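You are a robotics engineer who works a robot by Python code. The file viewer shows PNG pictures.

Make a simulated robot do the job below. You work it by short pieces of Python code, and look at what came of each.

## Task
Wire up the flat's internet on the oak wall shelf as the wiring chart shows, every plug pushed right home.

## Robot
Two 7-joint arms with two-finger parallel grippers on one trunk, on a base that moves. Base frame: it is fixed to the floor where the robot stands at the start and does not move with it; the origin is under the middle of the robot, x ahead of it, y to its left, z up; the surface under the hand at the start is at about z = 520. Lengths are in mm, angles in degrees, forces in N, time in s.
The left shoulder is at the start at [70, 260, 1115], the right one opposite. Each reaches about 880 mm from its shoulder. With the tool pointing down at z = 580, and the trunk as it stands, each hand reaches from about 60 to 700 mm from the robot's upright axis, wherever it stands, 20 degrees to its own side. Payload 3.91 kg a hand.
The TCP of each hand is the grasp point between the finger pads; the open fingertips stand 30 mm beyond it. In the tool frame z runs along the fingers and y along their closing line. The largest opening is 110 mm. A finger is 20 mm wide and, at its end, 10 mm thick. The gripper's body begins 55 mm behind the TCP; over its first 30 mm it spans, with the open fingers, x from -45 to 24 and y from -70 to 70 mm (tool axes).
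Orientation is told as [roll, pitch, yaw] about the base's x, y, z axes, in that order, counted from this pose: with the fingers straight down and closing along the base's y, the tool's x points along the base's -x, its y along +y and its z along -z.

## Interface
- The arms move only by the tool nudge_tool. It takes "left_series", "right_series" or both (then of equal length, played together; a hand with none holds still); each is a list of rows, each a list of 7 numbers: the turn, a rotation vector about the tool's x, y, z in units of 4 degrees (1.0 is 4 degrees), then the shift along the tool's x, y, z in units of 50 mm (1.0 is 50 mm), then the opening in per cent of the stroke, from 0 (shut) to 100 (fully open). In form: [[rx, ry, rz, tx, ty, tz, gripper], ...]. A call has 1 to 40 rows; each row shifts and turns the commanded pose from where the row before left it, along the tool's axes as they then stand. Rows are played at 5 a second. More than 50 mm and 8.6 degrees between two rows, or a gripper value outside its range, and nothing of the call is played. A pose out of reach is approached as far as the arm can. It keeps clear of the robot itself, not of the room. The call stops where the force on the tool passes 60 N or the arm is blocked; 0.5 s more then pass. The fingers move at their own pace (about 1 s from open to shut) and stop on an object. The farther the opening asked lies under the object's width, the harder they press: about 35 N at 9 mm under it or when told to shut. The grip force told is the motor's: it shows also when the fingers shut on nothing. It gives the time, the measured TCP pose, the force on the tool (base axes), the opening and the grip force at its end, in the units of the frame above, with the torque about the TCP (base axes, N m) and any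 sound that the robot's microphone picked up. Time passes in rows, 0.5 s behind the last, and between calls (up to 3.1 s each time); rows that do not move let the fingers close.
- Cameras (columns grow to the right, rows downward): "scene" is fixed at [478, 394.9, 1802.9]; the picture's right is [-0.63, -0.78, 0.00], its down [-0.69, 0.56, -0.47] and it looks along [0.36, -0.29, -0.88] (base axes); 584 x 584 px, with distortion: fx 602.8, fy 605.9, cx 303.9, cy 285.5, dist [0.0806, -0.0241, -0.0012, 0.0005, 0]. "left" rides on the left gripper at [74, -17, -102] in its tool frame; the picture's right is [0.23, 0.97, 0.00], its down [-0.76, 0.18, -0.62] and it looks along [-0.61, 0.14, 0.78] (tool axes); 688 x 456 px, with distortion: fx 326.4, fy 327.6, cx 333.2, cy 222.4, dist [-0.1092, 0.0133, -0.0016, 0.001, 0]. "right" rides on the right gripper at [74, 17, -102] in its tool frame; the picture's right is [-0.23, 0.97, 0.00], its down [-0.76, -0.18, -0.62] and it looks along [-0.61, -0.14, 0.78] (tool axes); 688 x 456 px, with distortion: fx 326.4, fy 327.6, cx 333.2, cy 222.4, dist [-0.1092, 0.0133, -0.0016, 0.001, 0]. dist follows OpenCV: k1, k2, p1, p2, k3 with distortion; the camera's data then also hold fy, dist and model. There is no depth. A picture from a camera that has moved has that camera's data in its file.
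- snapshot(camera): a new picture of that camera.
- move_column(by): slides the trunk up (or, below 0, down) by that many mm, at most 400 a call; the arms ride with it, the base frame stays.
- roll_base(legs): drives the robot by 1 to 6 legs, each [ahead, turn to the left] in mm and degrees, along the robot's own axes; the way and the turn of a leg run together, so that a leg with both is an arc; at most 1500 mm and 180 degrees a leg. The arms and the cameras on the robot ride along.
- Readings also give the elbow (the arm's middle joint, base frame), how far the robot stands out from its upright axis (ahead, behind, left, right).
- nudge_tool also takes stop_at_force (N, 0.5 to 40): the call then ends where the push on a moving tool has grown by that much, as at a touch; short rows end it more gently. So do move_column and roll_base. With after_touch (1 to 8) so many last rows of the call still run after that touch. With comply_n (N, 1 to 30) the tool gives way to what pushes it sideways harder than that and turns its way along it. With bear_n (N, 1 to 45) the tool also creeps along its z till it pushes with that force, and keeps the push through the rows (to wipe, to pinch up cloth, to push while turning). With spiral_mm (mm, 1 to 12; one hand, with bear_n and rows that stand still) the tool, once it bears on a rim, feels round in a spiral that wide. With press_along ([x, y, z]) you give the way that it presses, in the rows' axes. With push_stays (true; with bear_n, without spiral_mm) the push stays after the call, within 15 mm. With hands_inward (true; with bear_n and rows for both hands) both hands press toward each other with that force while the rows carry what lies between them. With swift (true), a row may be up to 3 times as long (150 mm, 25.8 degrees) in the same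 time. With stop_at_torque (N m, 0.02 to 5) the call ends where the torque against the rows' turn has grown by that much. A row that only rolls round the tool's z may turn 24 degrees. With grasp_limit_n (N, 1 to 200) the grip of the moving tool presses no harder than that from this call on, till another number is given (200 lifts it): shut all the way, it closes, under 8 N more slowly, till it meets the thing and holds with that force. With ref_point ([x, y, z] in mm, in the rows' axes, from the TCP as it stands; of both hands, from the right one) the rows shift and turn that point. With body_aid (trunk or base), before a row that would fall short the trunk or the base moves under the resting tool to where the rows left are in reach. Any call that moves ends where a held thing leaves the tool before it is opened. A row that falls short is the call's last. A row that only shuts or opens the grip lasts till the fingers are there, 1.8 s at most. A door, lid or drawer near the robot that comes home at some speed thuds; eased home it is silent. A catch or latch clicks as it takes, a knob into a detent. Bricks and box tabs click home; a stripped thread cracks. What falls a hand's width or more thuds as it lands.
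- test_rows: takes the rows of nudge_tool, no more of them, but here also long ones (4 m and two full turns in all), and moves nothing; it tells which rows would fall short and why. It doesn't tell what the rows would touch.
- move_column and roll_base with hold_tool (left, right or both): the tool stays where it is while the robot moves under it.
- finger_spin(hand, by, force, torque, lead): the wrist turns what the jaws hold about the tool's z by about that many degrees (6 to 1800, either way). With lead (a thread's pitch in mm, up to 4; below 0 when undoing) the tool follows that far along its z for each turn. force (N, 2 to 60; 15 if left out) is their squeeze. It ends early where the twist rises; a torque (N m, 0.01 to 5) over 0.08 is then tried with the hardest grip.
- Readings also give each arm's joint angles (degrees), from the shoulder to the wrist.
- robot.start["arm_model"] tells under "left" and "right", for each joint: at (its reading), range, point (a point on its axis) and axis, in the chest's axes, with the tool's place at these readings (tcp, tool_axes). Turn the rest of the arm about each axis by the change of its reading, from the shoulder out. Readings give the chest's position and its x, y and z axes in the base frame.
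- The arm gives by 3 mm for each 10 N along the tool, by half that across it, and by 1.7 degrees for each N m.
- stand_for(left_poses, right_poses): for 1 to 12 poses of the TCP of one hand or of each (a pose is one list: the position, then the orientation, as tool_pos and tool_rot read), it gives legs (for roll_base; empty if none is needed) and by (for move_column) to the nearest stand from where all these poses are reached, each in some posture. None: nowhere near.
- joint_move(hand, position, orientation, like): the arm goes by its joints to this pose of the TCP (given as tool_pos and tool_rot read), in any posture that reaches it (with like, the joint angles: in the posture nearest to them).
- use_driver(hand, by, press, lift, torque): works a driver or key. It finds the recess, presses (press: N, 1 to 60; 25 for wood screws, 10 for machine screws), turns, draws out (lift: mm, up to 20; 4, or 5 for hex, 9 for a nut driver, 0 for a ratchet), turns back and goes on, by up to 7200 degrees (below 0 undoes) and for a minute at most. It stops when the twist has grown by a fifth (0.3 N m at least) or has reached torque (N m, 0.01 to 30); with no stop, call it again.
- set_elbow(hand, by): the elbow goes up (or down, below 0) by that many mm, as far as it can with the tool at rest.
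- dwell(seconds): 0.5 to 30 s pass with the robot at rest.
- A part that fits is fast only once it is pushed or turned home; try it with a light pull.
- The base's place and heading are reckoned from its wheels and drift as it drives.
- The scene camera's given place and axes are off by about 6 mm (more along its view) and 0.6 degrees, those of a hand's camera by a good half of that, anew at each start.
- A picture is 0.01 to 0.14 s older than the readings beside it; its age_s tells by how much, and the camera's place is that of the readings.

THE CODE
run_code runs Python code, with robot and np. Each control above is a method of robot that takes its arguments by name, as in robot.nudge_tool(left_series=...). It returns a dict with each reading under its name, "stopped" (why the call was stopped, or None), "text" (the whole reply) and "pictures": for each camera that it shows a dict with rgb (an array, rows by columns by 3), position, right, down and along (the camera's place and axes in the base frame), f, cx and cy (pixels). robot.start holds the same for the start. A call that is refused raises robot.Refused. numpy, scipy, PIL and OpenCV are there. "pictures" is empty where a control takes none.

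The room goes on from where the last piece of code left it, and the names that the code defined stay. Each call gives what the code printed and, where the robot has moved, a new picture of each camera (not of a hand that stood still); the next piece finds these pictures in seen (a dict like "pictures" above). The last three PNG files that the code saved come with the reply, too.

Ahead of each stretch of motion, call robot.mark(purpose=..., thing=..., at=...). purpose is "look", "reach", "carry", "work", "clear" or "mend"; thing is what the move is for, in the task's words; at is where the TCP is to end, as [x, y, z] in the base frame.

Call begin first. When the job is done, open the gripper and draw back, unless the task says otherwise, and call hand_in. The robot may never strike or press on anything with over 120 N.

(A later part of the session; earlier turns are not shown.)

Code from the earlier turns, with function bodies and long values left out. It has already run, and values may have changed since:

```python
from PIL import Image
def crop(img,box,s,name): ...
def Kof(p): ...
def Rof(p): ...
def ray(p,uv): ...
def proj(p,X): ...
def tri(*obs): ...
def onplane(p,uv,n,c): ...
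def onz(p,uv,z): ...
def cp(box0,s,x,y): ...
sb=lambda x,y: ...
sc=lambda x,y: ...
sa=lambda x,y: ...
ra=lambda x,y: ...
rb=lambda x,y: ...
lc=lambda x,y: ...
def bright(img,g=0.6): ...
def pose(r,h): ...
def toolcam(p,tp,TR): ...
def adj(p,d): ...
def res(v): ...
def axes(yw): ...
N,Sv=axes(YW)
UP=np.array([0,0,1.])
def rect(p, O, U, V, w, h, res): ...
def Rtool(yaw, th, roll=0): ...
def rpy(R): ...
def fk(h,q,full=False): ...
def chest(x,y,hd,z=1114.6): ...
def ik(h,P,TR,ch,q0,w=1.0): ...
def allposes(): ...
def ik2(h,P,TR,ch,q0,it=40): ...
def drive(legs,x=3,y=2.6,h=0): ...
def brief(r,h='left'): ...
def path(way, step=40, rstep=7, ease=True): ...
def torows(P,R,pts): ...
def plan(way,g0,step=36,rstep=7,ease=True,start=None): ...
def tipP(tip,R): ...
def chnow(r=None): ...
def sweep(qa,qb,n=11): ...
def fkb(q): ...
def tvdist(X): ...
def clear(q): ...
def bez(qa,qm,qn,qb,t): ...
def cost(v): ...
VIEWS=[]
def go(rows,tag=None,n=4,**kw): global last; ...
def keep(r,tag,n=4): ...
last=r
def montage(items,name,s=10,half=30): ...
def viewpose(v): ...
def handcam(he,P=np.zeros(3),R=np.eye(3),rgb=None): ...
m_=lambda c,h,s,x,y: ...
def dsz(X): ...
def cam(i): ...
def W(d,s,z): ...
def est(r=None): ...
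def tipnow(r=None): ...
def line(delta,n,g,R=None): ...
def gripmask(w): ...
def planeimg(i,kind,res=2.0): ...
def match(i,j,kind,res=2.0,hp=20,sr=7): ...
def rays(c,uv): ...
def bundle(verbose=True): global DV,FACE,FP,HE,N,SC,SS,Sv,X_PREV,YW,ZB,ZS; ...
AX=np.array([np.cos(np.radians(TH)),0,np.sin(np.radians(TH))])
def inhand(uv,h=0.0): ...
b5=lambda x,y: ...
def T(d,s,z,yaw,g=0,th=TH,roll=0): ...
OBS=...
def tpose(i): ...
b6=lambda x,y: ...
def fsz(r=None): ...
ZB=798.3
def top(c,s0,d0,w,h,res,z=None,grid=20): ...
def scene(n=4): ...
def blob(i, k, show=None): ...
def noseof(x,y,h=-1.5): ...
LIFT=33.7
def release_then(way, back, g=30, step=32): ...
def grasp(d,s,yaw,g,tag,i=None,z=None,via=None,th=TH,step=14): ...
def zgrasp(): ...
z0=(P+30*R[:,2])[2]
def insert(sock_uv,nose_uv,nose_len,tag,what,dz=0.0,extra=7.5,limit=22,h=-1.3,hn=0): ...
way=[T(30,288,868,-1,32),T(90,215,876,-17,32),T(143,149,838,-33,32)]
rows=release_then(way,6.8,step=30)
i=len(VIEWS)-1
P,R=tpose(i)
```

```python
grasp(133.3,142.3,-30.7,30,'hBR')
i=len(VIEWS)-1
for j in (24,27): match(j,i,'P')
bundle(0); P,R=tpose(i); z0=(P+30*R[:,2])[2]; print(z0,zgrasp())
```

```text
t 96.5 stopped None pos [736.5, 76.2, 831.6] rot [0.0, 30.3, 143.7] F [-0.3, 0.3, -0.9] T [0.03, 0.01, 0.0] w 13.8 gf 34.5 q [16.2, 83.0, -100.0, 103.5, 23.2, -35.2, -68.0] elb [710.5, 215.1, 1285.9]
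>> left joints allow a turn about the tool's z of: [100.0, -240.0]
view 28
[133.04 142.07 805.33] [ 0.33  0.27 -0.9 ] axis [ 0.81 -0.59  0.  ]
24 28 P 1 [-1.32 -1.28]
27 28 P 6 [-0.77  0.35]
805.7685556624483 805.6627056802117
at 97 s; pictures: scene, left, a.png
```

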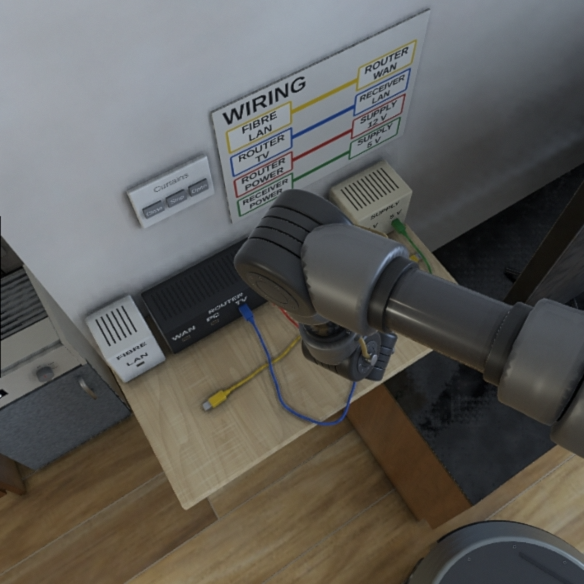

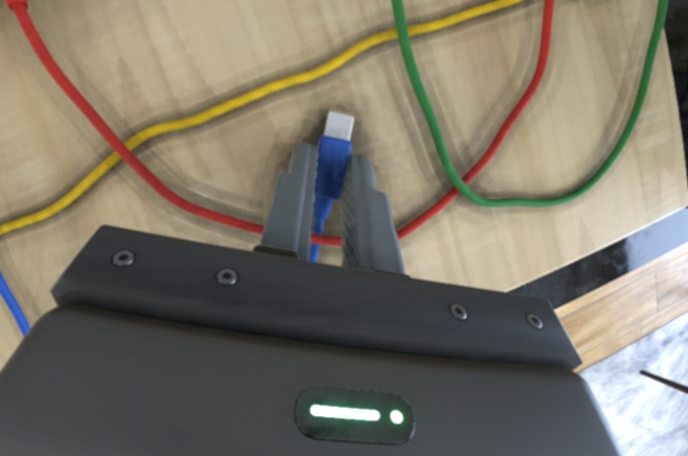

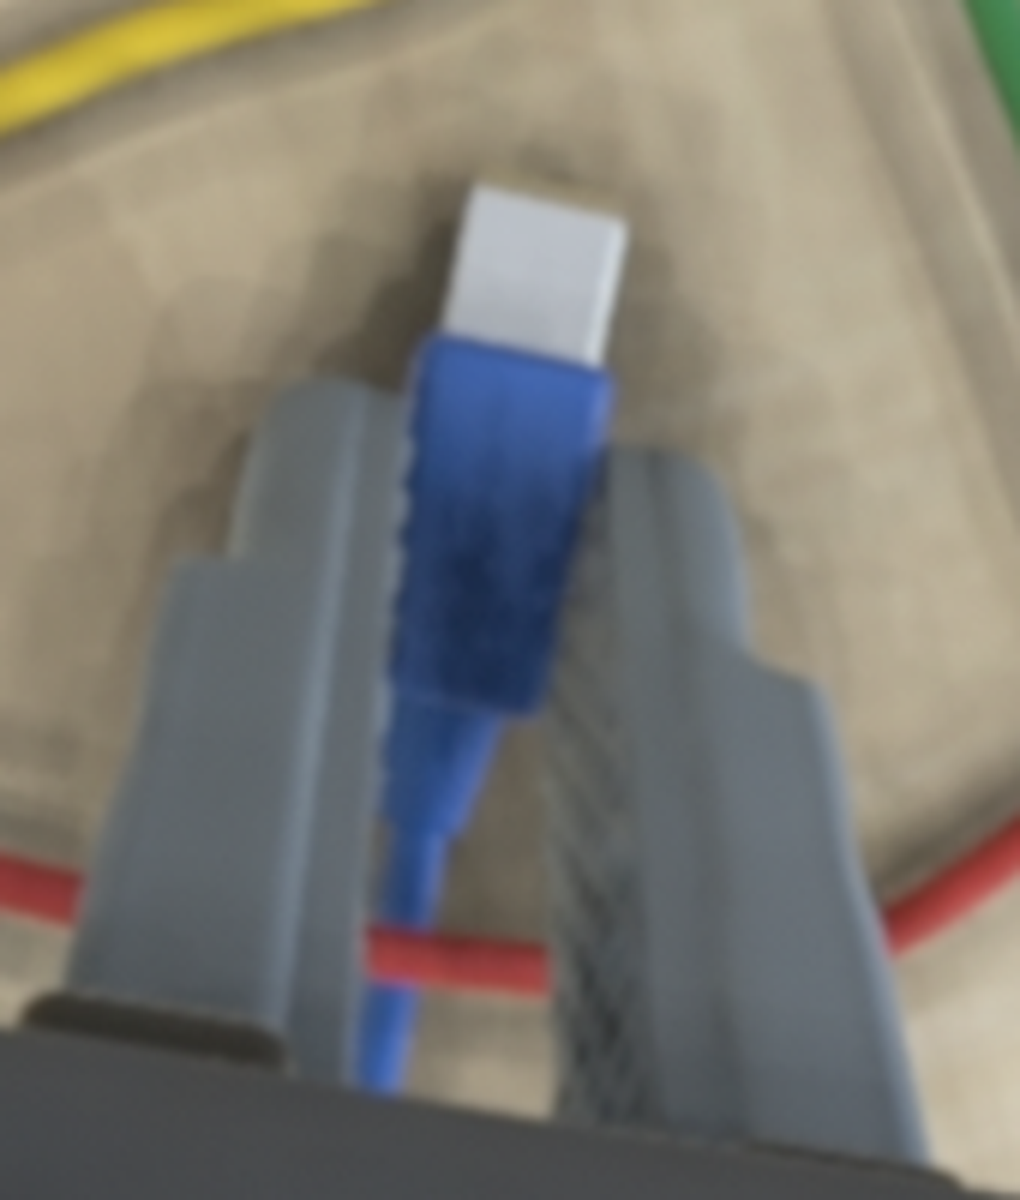

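```python
way=[T(116,142,z0+15,-23),T(72,151,z0+30,-5),T(36,SS['lan'],z0+LIFT,0)]
rows=plan(way,0,step=20,rstep=6,start=tpose(i))
robot.mark(purpose='carry',thing='blue plug to RECEIVER LAN',at=[float(v) for v in way[-1][0]])
r=go(rows,'pLN'); P,R=viewpose(VIEWS[-1]); print(dsz(P+30*R[:,2]),R@AX,R[:,1])
crop(bright(VIEWS[-1]['pic']['rgb'],0.8),(250,30,420,230),6,'a.png')
```

```text
t 98.7 stopped None pos [831.2, 70.2, 866.4] rot [0.1, 29.5, 174.4] F [-0.8, -1.0, 0.1] T [0.0, 0.0, -0.01] w 13.8 gf 35.4 q [26.4, 86.2, -88.0, 96.7, -15.7, -36.4, -26.7] elb [716.0, 209.7, 1309.9]
>> left joints allow a turn about the tool's z of: [140.0, -200.0]
view 29
[ 36.56 153.39 839.88] [ 1.   -0.1  -0.01] [-0.1 -1.   0. ]
at 99 s; pictures: scene, left, a.png
```

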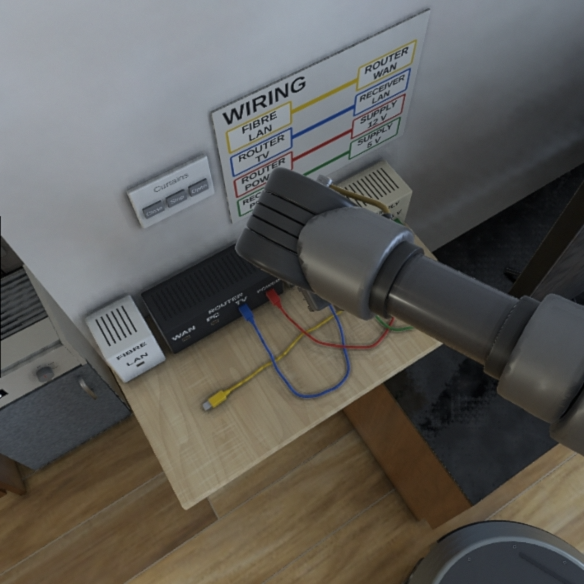

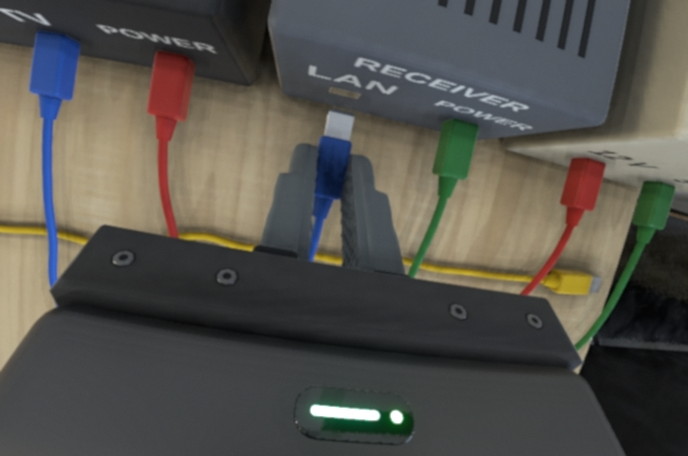

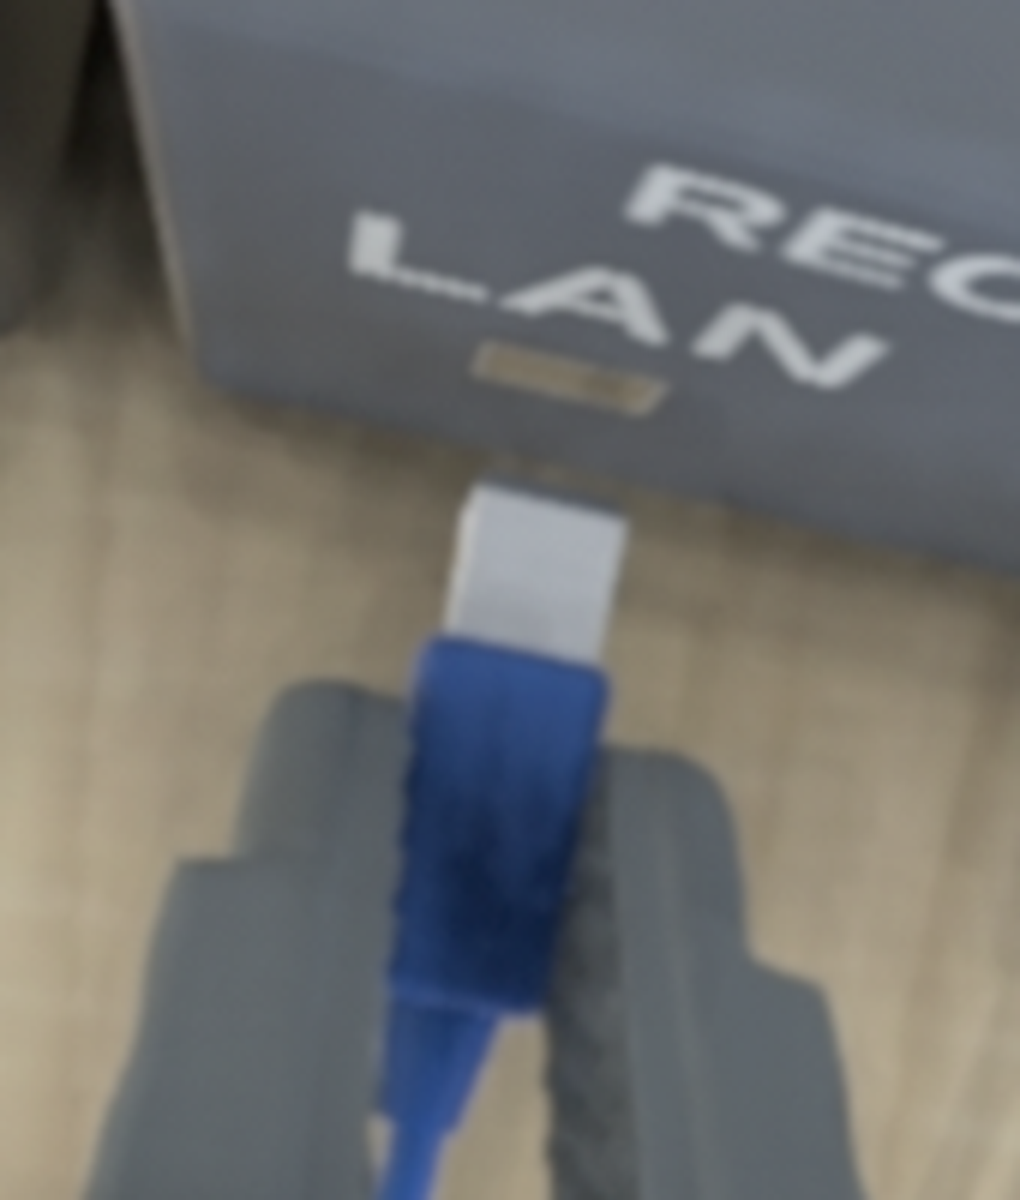

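```python
insert(b6(569,379),b6(551,492),12.5,'iLN','push the blue plug into RECEIVER LAN',dz=0.0,h=-1.8,hn=3.5)
Image.fromarray(top(scene(),550,-30,660,320,2.3,grid=50)).save('b.png')
```

```text
socket [35.28  0.36] nose [25.86  0.36] gap 9.422189869173021
ds 0.007421424459452169
t 101.9 stopped None pos [855.0, 69.5, 866.4] rot [0.0, 28.9, 174.3] F [-12.7, 1.7, 0.9] T [0.02, 0.25, 0.08] w 13.8 gf 34.6 q [27.3, 85.5, -86.8, 91.5, -17.6, -31.3, -27.9] elb [717.4, 208.2, 1305.3]
>> left joints allow a turn about the tool's z of: [140.0, -200.0]
>> heard: snap
view 30
tip [ 13.46 154.33 839.74] moved 23.102465620845546 of 21.92218986917302 F [12.81  0.43  0.9 ]
at 102 s; pictures: scene, left, a.png, b.png
```

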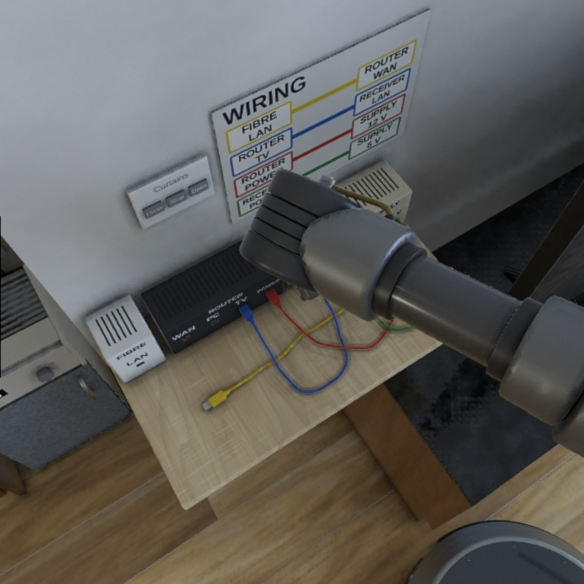

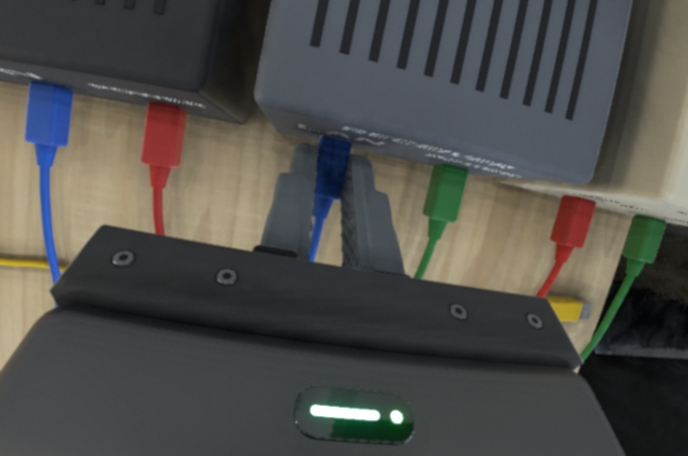

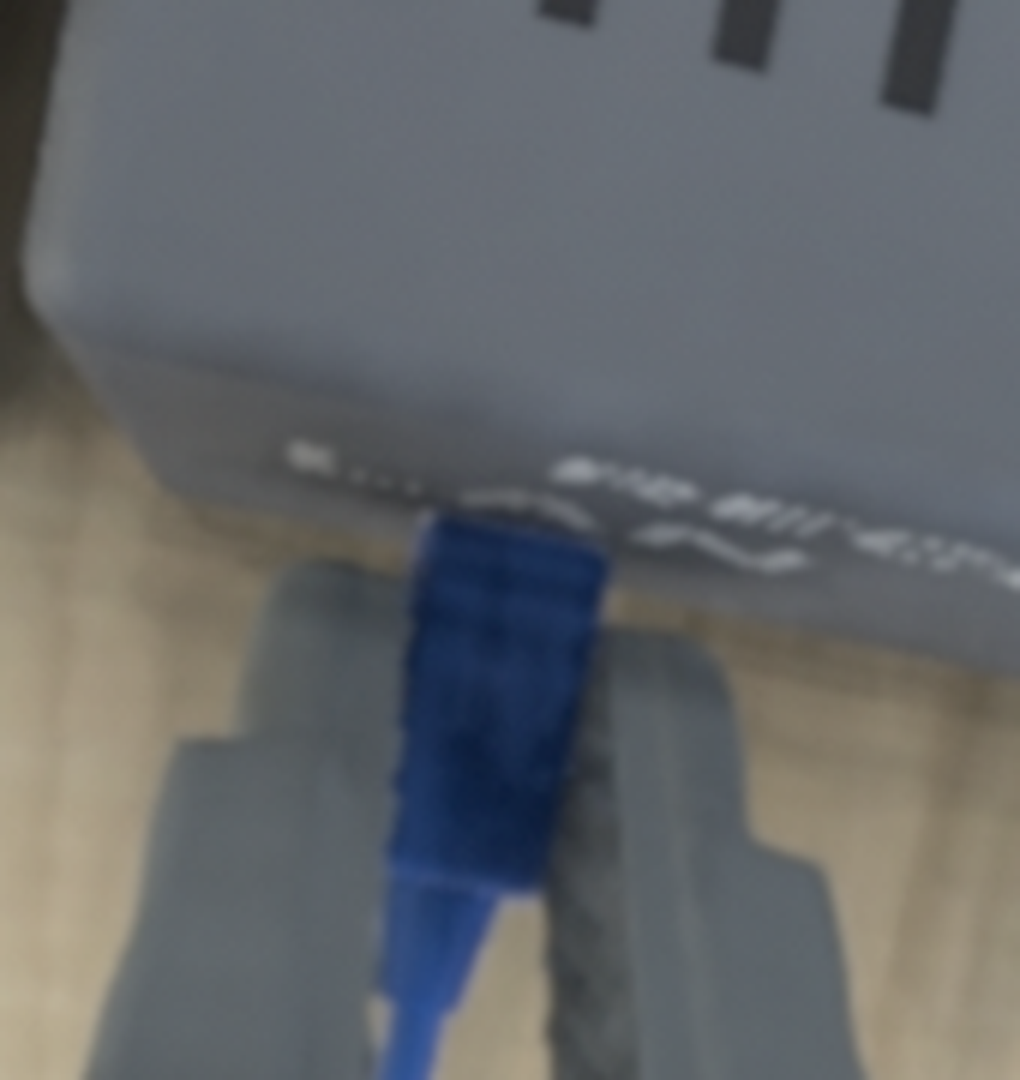

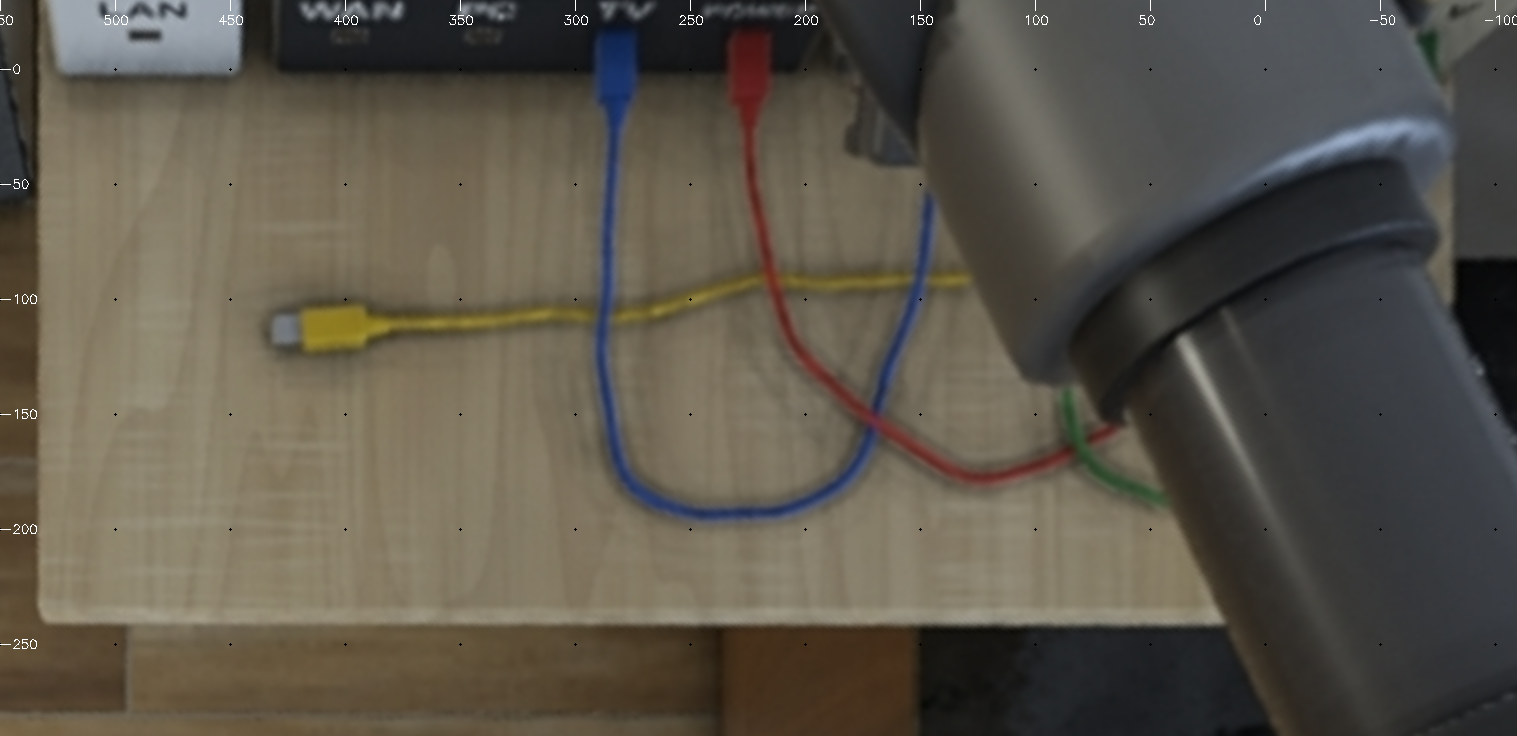

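```python
robot.mark(purpose='clear',thing='blue plug in RECEIVER LAN',at=[float(v) for v in T(30,155,868,0)[0]])
way=[T(30,155,868,2,32),T(80,245,886,36,32),T(108,345,868,78,32),T(111,392,836,95,32)]
rows=release_then(way,6.8,step=36); print(len(rows),robot.test_rows(left_series=rows)['text'])
robot.mark(purpose='reach',thing='left plug of the yellow cable',at=[float(v) for v in T(112.5,405,806,95)[0]])
r=go(rows,'aYL'); i=len(VIEWS)-1; P,R=viewpose(VIEWS[-1]); print(dsz(P+30*R[:,2]),fsz())
for j in (2,22,24):
    for k in 'PF': match(j,i,k)
bundle(1); print(DV[i]); P,R=tpose(i); print(dsz(P+30*R[:,2]))
Image.fromarray(top(cam(i),445,80,80,65,14,z=ZB+12.5,grid=10)).save('a.png')
```

```text
19 every row is in reach
t 106.4 stopped None pos [793.9, 298.2, 862.5] rot [0.5, 30.2, -90.4] F [1.3, -0.1, -0.2] T [0.0, 0.0, -0.04] w 32.0 gf 0.0 q [18.7, 86.0, -89.4, 78.5, -46.9, -5.9, 65.7] elb [717.9, 215.8, 1307.2]
>> left joints allow a turn about the tool's z of: [240.0, -100.0]
view 31
[112.02 391.1  836.63] [-1.3   0.03 -0.2 ]
2 31 P 3 [ 0.54 -0.97]
2 31 F 16 [ 0.4  -1.34]
22 31 P 18 [-0.34 -1.1 ]
22 31 F 18 [ 0.71 -1.95]
24 31 P 47 [ 0.11 -0.66]
cost 368.48319184252597 n 1182
he [-0.16  1.94 -3.14  0.03 -0.19  0.01] [0.2  0.15 0.48 0.04 0.04 0.05]
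yw,face,zs,zb,hw,tz [ -5.71 872.08 837.24 797.27   9.69  29.8 ] [0.05 0.33 0.6  0.63 0.1  0.39]
{'fib': 485.9, 'wan': 400.0, 'pc': 344.1, 'tv': 288.0, 'rpow': 232.0, 'lan': 153.9, 'pow': 93.9, 'v12': 11.8, 'v5': -48.2}
[-0.17  0.38 -1.3  -0.04 -0.    0.02]
[112.27 391.45 835.33]
at 106 s; pictures: scene, left, a.png
```

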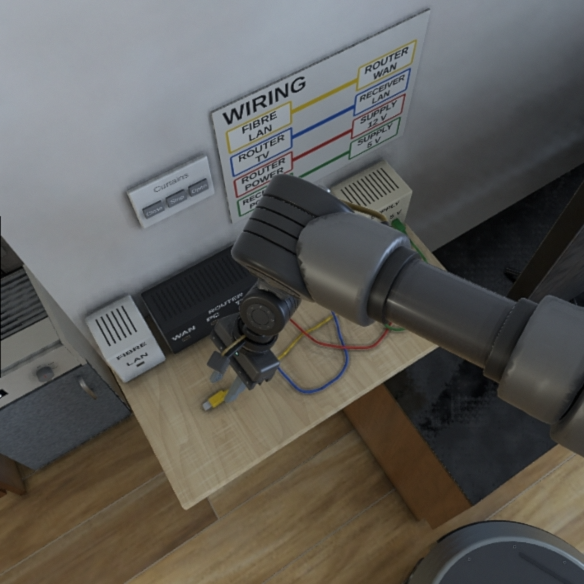

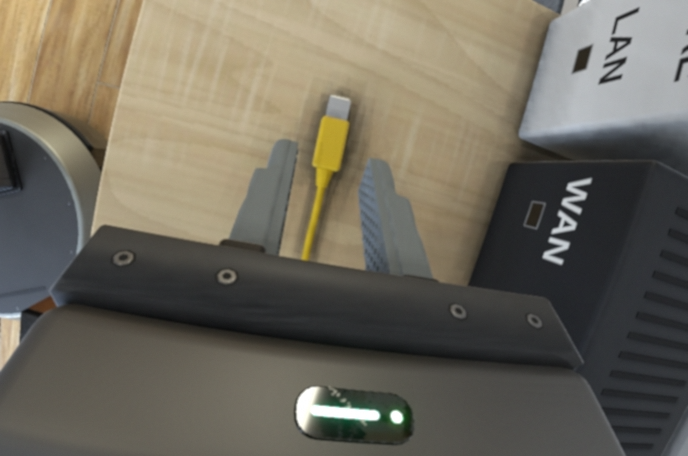

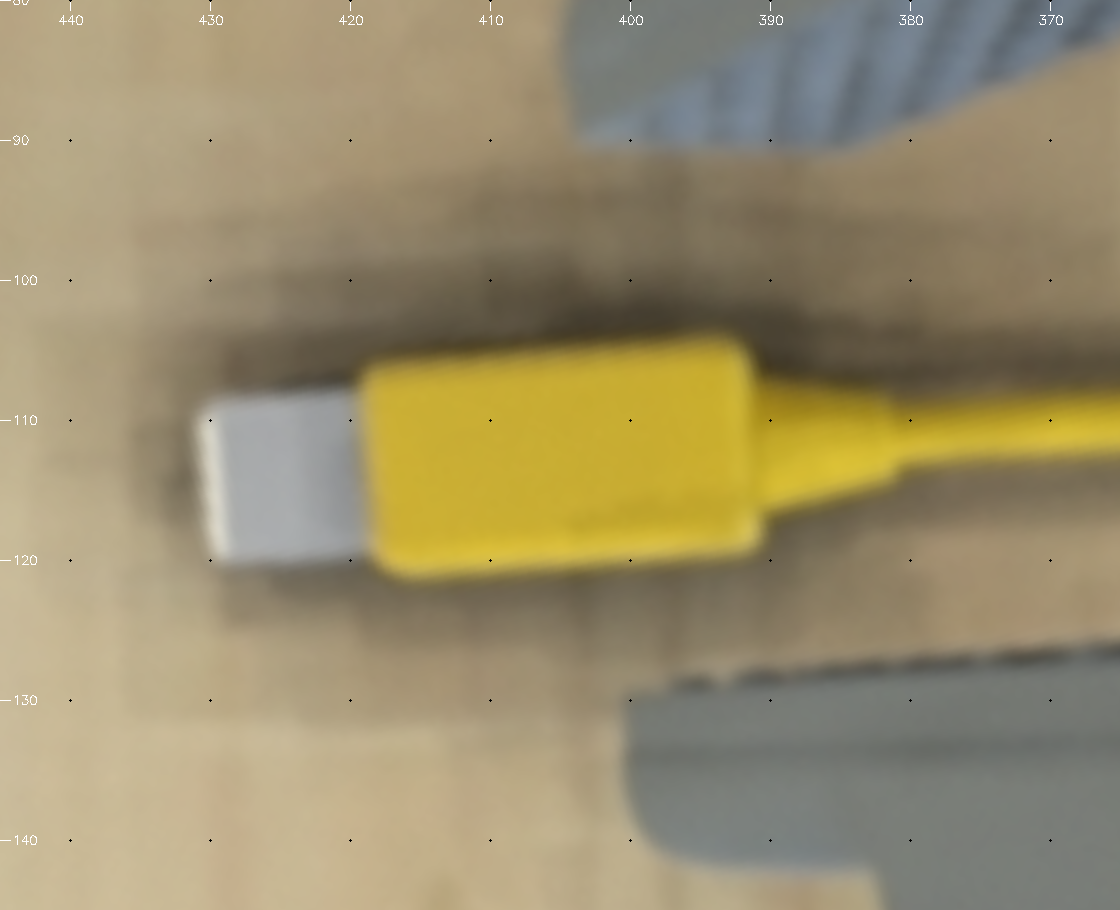

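```python
grasp(112.5,405.0,94.7,32,'hYL')
i=len(VIEWS)-1
for k in 'PF': match(31,i,k)
bundle(0); P,R=tpose(i); z0=(P+30*R[:,2])[2]; print(z0,zgrasp()); iY=i
wayY=[T(110,450,z0+16,91),T(108,620,z0+30,90),T(128,788,z0+62,88)]
wayY2=[T(125,730,z0+105,62),T(108,610,z0+110,24),T(82,495,z0+52,0)]
rows=plan(wayY,0,step=30,start=tpose(i)); rows2=plan(wayY2,0,step=30,start=wayY[-1][:2]); print(len(rows),len(rows2),robot.test_rows(left_series=rows+rows2)['text'])
print(ik2('left',wayY[-1][0],wayY[-1][1],chnow(),last['left_joint angles'],60)[:3])
```

```text
t 108.4 stopped None pos [797.1, 312.1, 831.2] rot [0.0, 29.7, -90.9] F [-0.2, 0.2, 0.4] T [-0.01, 0.01, 0.0] w 13.9 gf 34.7 q [15.9, 81.9, -90.7, 71.8, -42.4, -3.2, 64.3] elb [709.7, 209.8, 1280.2]
>> left joints allow a turn about the tool's z of: [240.0, -110.0]
view 32
[111.14 404.44 805.  ] [0.22 0.18 0.4 ] axis [ 0.01  1.   -0.  ]
31 32 P 93 [ 0.57 -0.43]
31 32 F 20 [0.38 0.42]
805.750329343186 805.5024902340165
16 16 left hand would fall short: row 12, 13, 14, 15, 16 (row 12: the arm is stretched; short by 8.0 mm and 0.0 degrees; another posture of the arm reaches the last pose; with body_aid the robot looks for a place from which the rows are in reach)
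(array([-51.58,  63.37, -57.66,  23.86,   0.85,  29.39,  49.92]), np.float64(63.52144778166782), np.float64(14.42034548751262))
at 108 s; pictures: scene, left, a.png
```

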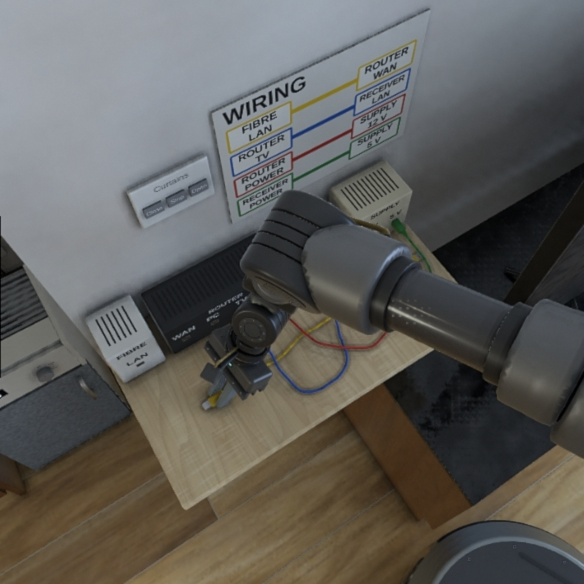

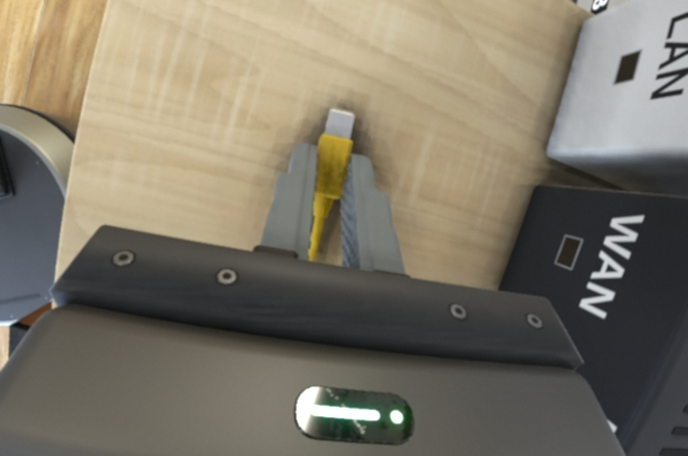

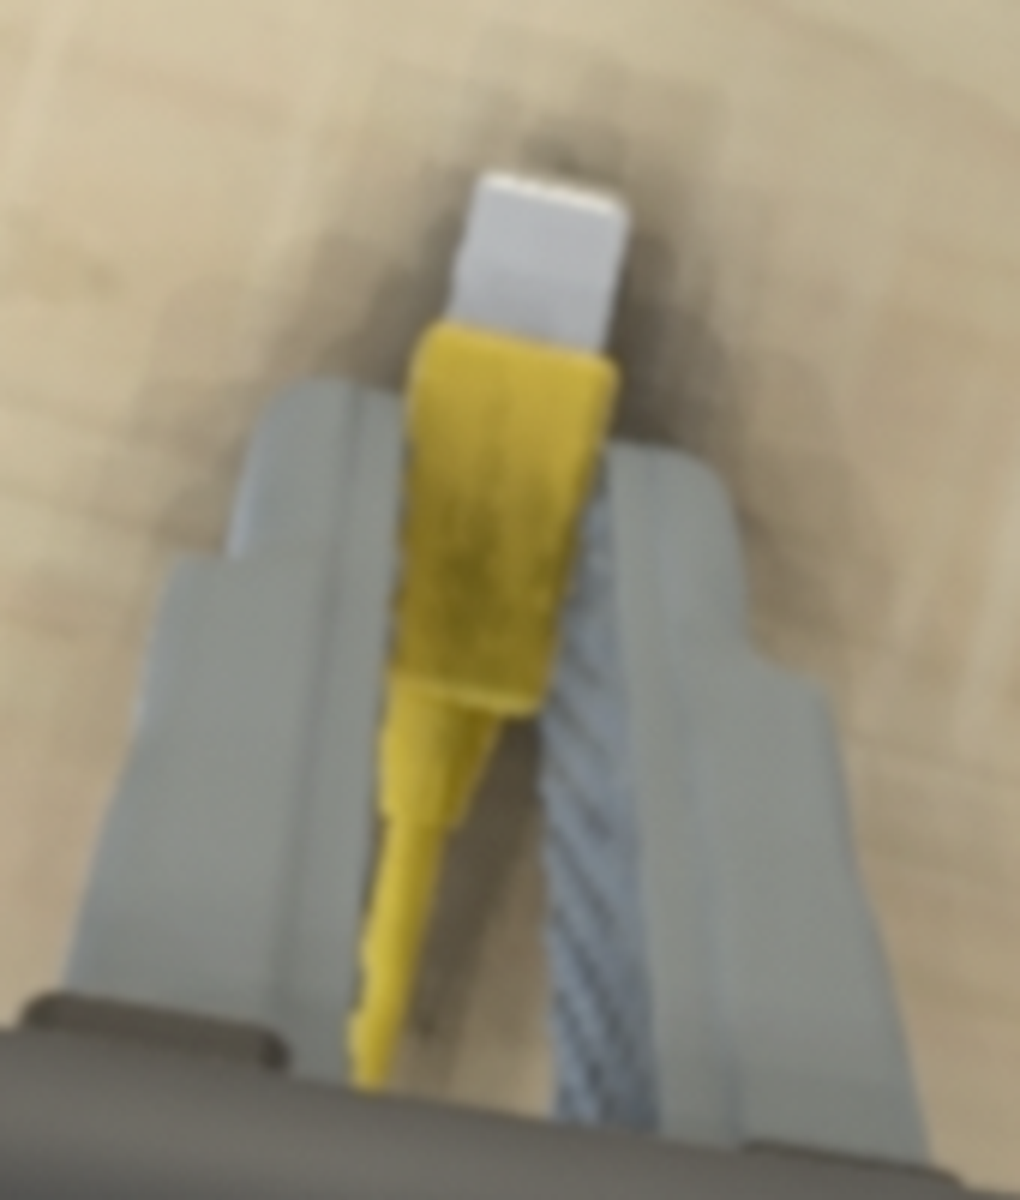

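```python
wayY=[T(110,450,z0+16,91),T(112,620,z0+36,78),T(165,778,z0+90,56)]
wayY2=[T(145,715,z0+118,42),T(112,600,z0+112,16),T(82,495,z0+52,0)]
rows=plan(wayY,0,step=30,start=tpose(iY)); rows2=plan(wayY2,0,step=30,start=wayY[-1][:2]); print(len(rows),len(rows2),robot.test_rows(left_series=rows+rows2)['text'])
print(ik2('left',wayY[-1][0],wayY[-1][1],chnow(),last['left_joint angles'],60)[:3])
```

```text
16 13 every row is in reach
(array([-61.74,  52.45, -50.48,  14.38,  22.42,  23.01,  26.14]), np.float64(4.005874457479151e-05), np.float64(4.258936705956906))
at 108 s; pictures: scene
```

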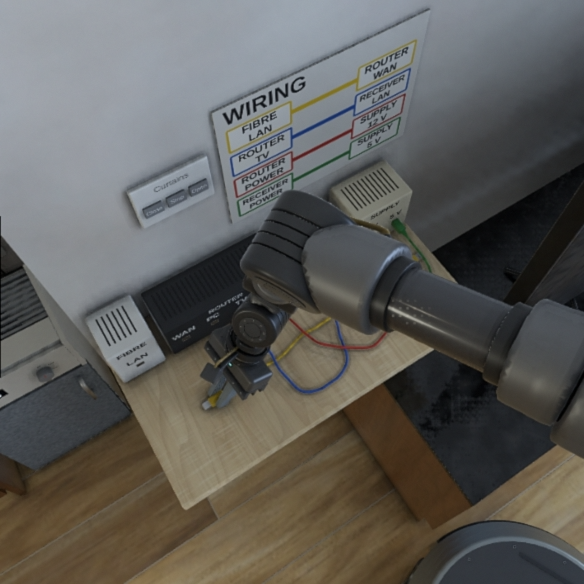

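```python
wayY=[T(110,450,z0+16,91),T(112,620,z0+36,78,th=33),T(170,776,z0+90,56,th=38)]
rows=plan(wayY,0,step=26,start=tpose(iY)); print(len(rows),robot.test_rows(left_series=rows)['text'])
robot.mark(purpose='carry',thing='yellow cable, drawn out from under the other leads on its way to FIBRE LAN',at=[float(v) for v in wayY[-1][0]])
r=go(rows,'farY'); P,R=viewpose(VIEWS[-1]); print(dsz(P+30*R[:,2]),R@AX)
Image.fromarray(top(scene(),650,-30,760,320,2.0,grid=50)).save('b.png')
```

```text
18 every row is in reach
t 112.5 stopped None pos [764.3, 687.8, 919.8] rot [-0.2, 38.0, -129.8] F [-0.2, -1.1, -0.7] T [-0.04, -0.03, 0.01] w 13.9 gf 35.3 q [-44.5, 62.3, -116.9, 34.6, 31.2, -16.1, 66.7] elb [608.7, 354.6, 1228.2]
>> left joints allow a turn about the tool's z of: [250.0, -140.0]
view 33
[169.04 776.32 896.21] [0.63 0.76 0.14]
at 113 s; pictures: scene, left, b.png
```

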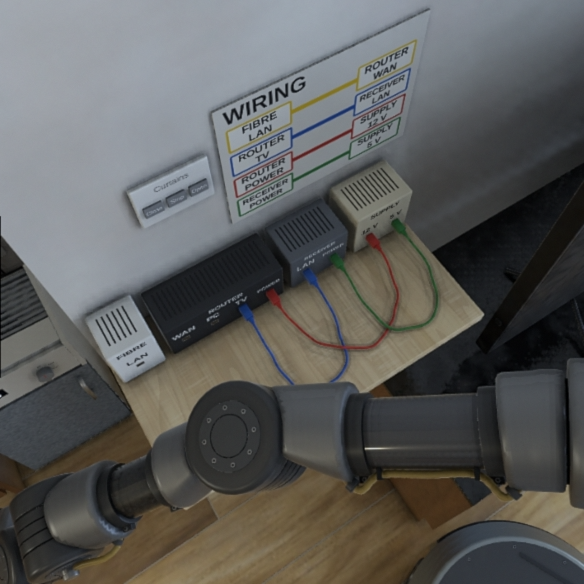

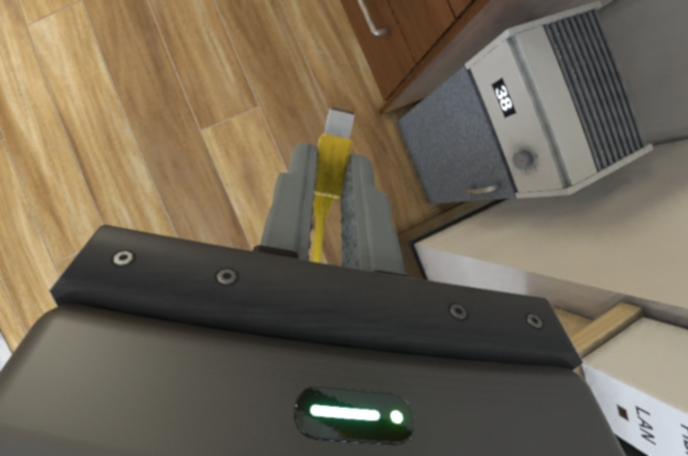

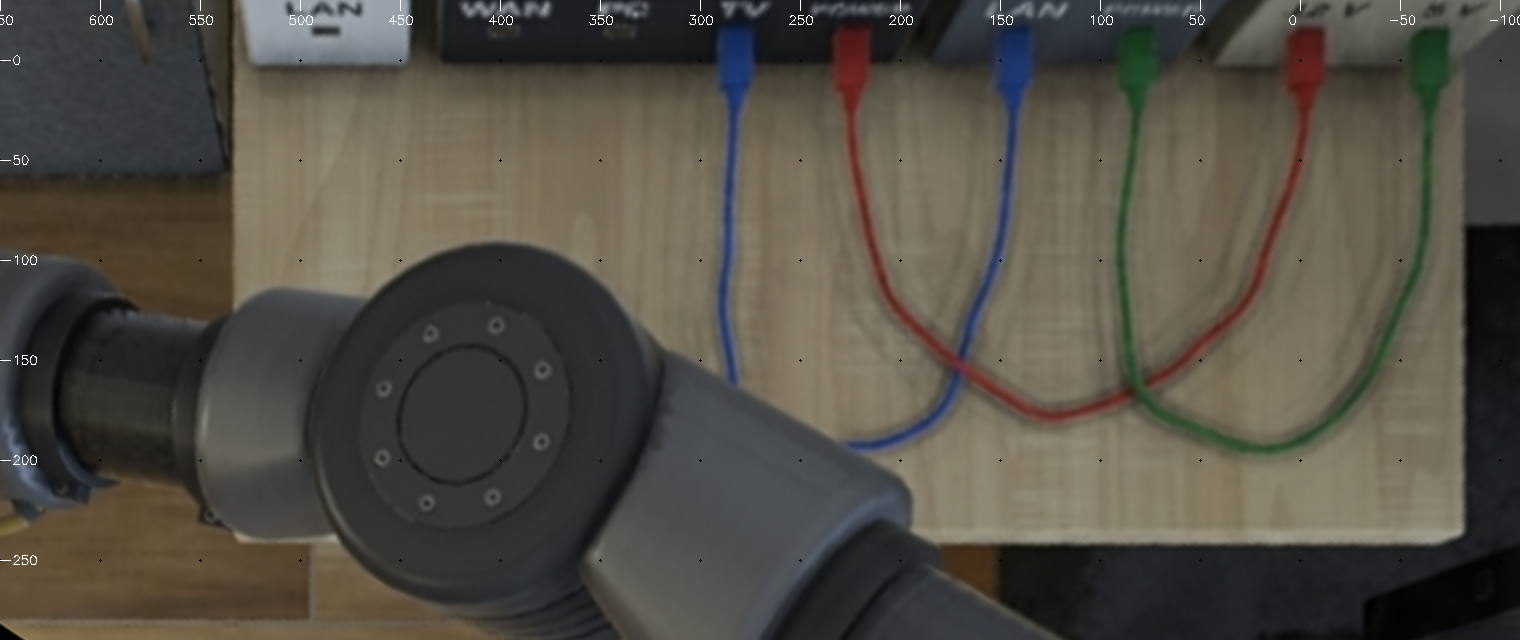

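```python
wayY2=[T(145,712,z0+116,41,th=35),T(110,600,z0+108,15),T(76,492,z0+48,0)]
rows=plan(wayY2,0,step=28,start=viewpose(VIEWS[-1])); print(len(rows),robot.test_rows(left_series=rows)['text'])
robot.mark(purpose='carry',thing='yellow plug to FIBRE LAN',at=[float(v) for v in T(36.5,SS['fib'],z0+LIFT,0)[0]])
r=go(rows,'mFB'); i=len(VIEWS)-1; P,R=viewpose(VIEWS[-1]); print(dsz(P+30*R[:,2]),R@AX)
Image.fromarray(top(cam(i),600,-10,400,260,3.5,z=ZB+8)).save('a.png')
Image.fromarray(top(scene(),650,-30,760,360,2.0,grid=50)).save('b.png')
```

```text
13 every row is in reach
t 115.7 stopped None pos [826.2, 410.2, 881.1] rot [0.0, 30.0, 174.3] F [0.6, 0.4, 0.4] T [0.06, 0.02, -0.01] w 13.9 gf 35.2 q [-16.9, 81.6, -115.2, 68.6, 50.1, -21.0, -15.5] elb [691.6, 263.4, 1286.2]
>> left joints allow a turn about the tool's z of: [160.0, -190.0]
view 34
[ 75.35 490.87 854.53] [ 1.  -0.1 -0. ]
at 116 s; pictures: scene, left, a.png, b.png
```

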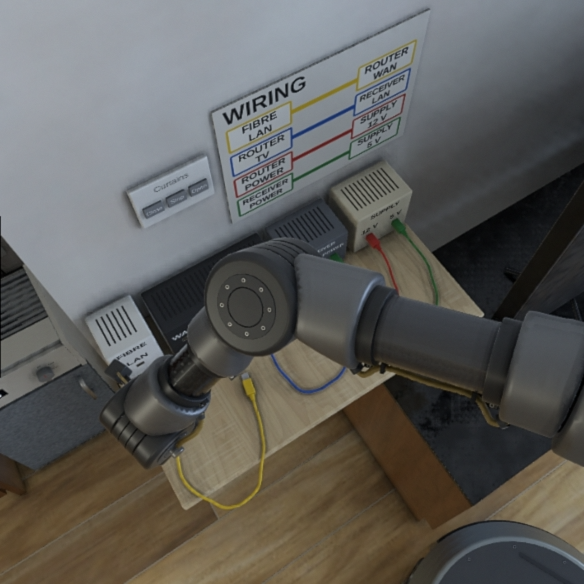

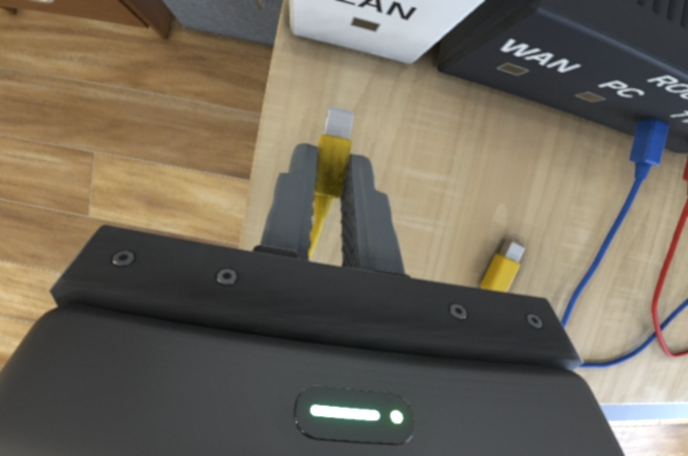

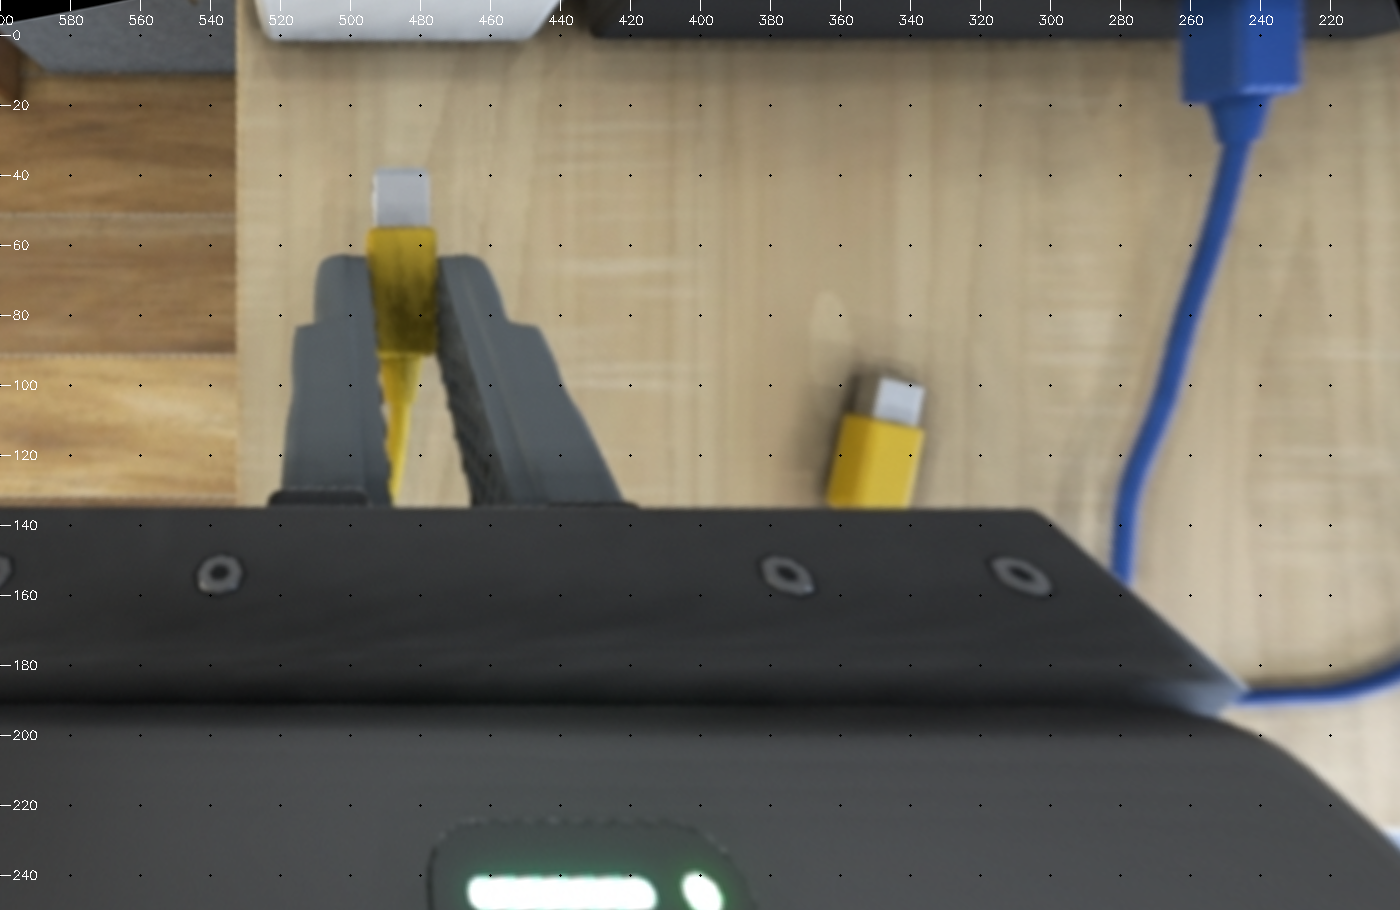

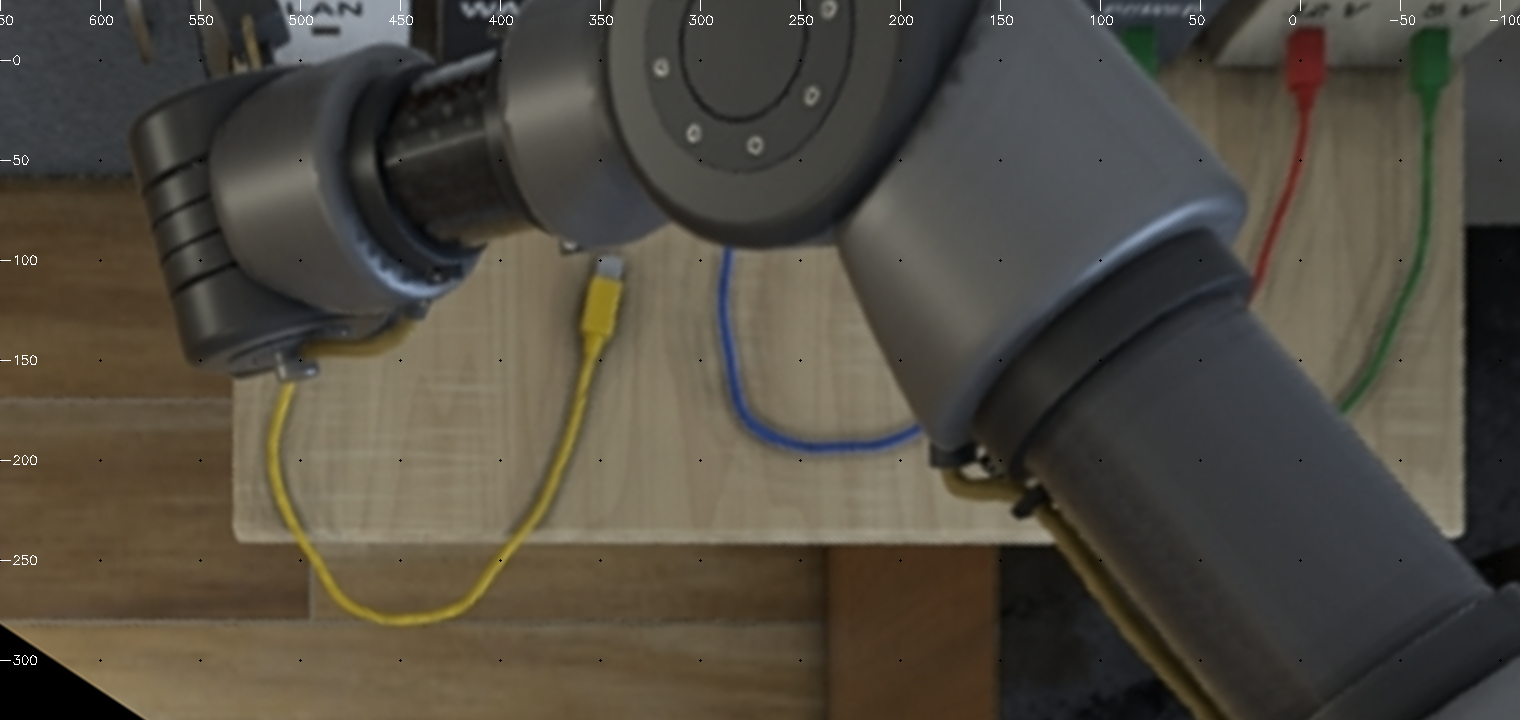

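```python
for j in (22,31):
    for k in 'PF': match(j,i,k)
OBS.append((i,'fib',blob(i,'fib'),.4)); OBS.append((i,'wan',blob(i,'wan'),.5))
bundle(1); P,R=tpose(iY); z0=(P+30*R[:,2])[2]; print('grasp z',z0,DV[i])
way=[T(36.5,SS['fib'],z0+LIFT,0)]
rows=plan(way,0,step=18,start=tpose(i))
r=go(rows,'pFB'); P,R=viewpose(VIEWS[-1]); print(dsz(P+30*R[:,2]),R@AX,R[:,1])
crop(bright(VIEWS[-1]['pic']['rgb'],1.0),(250,30,420,230),6,'a.png')
```

```text
22 34 P 3 [ 0.29 -0.47]
22 34 F 9 [ 0.1  -0.27]
31 34 P 20 [ 0.29 -0.23]
31 34 F 25 [ 0.2  -0.24]
34 fib [-0.28  0.12] area 123
34 wan [-0.56  0.09] area 190
cost 415.2361035743578 n 1526
he [-0.13  1.88 -3.1   0.01 -0.2   0.  ] [0.2  0.15 0.45 0.04 0.04 0.04]
yw,face,zs,zb,hw,tz [ -5.7  872.14 837.23 797.22   9.69  29.82] [0.04 0.31 0.55 0.57 0.1  0.36]
{'fib': 485.7, 'wan': 399.7, 'pc': 344.0, 'tv': 287.9, 'rpow': 231.8, 'lan': 153.7, 'pow': 93.7, 'v12': 11.7, 'v5': -48.4}
grasp z 805.7558430885408 [-0.15  0.14  0.18  0.08  0.03  0.02]
t 117.1 stopped None pos [863.0, 401.2, 866.1] rot [0.0, 30.0, 174.4] F [0.2, 0.0, 0.6] T [-0.01, 0.0, -0.03] w 13.9 gf 35.1 q [-15.1, 79.4, -113.1, 58.9, 44.3, -15.2, -9.9] elb [685.7, 266.7, 1270.3]
>> left joints allow a turn about the tool's z of: [170.0, -190.0]
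view 35
[ 37.67 485.62 839.19] [ 1.  -0.1 -0. ] [-0.1 -1.   0. ]
at 117 s; pictures: scene, left, a.png
```

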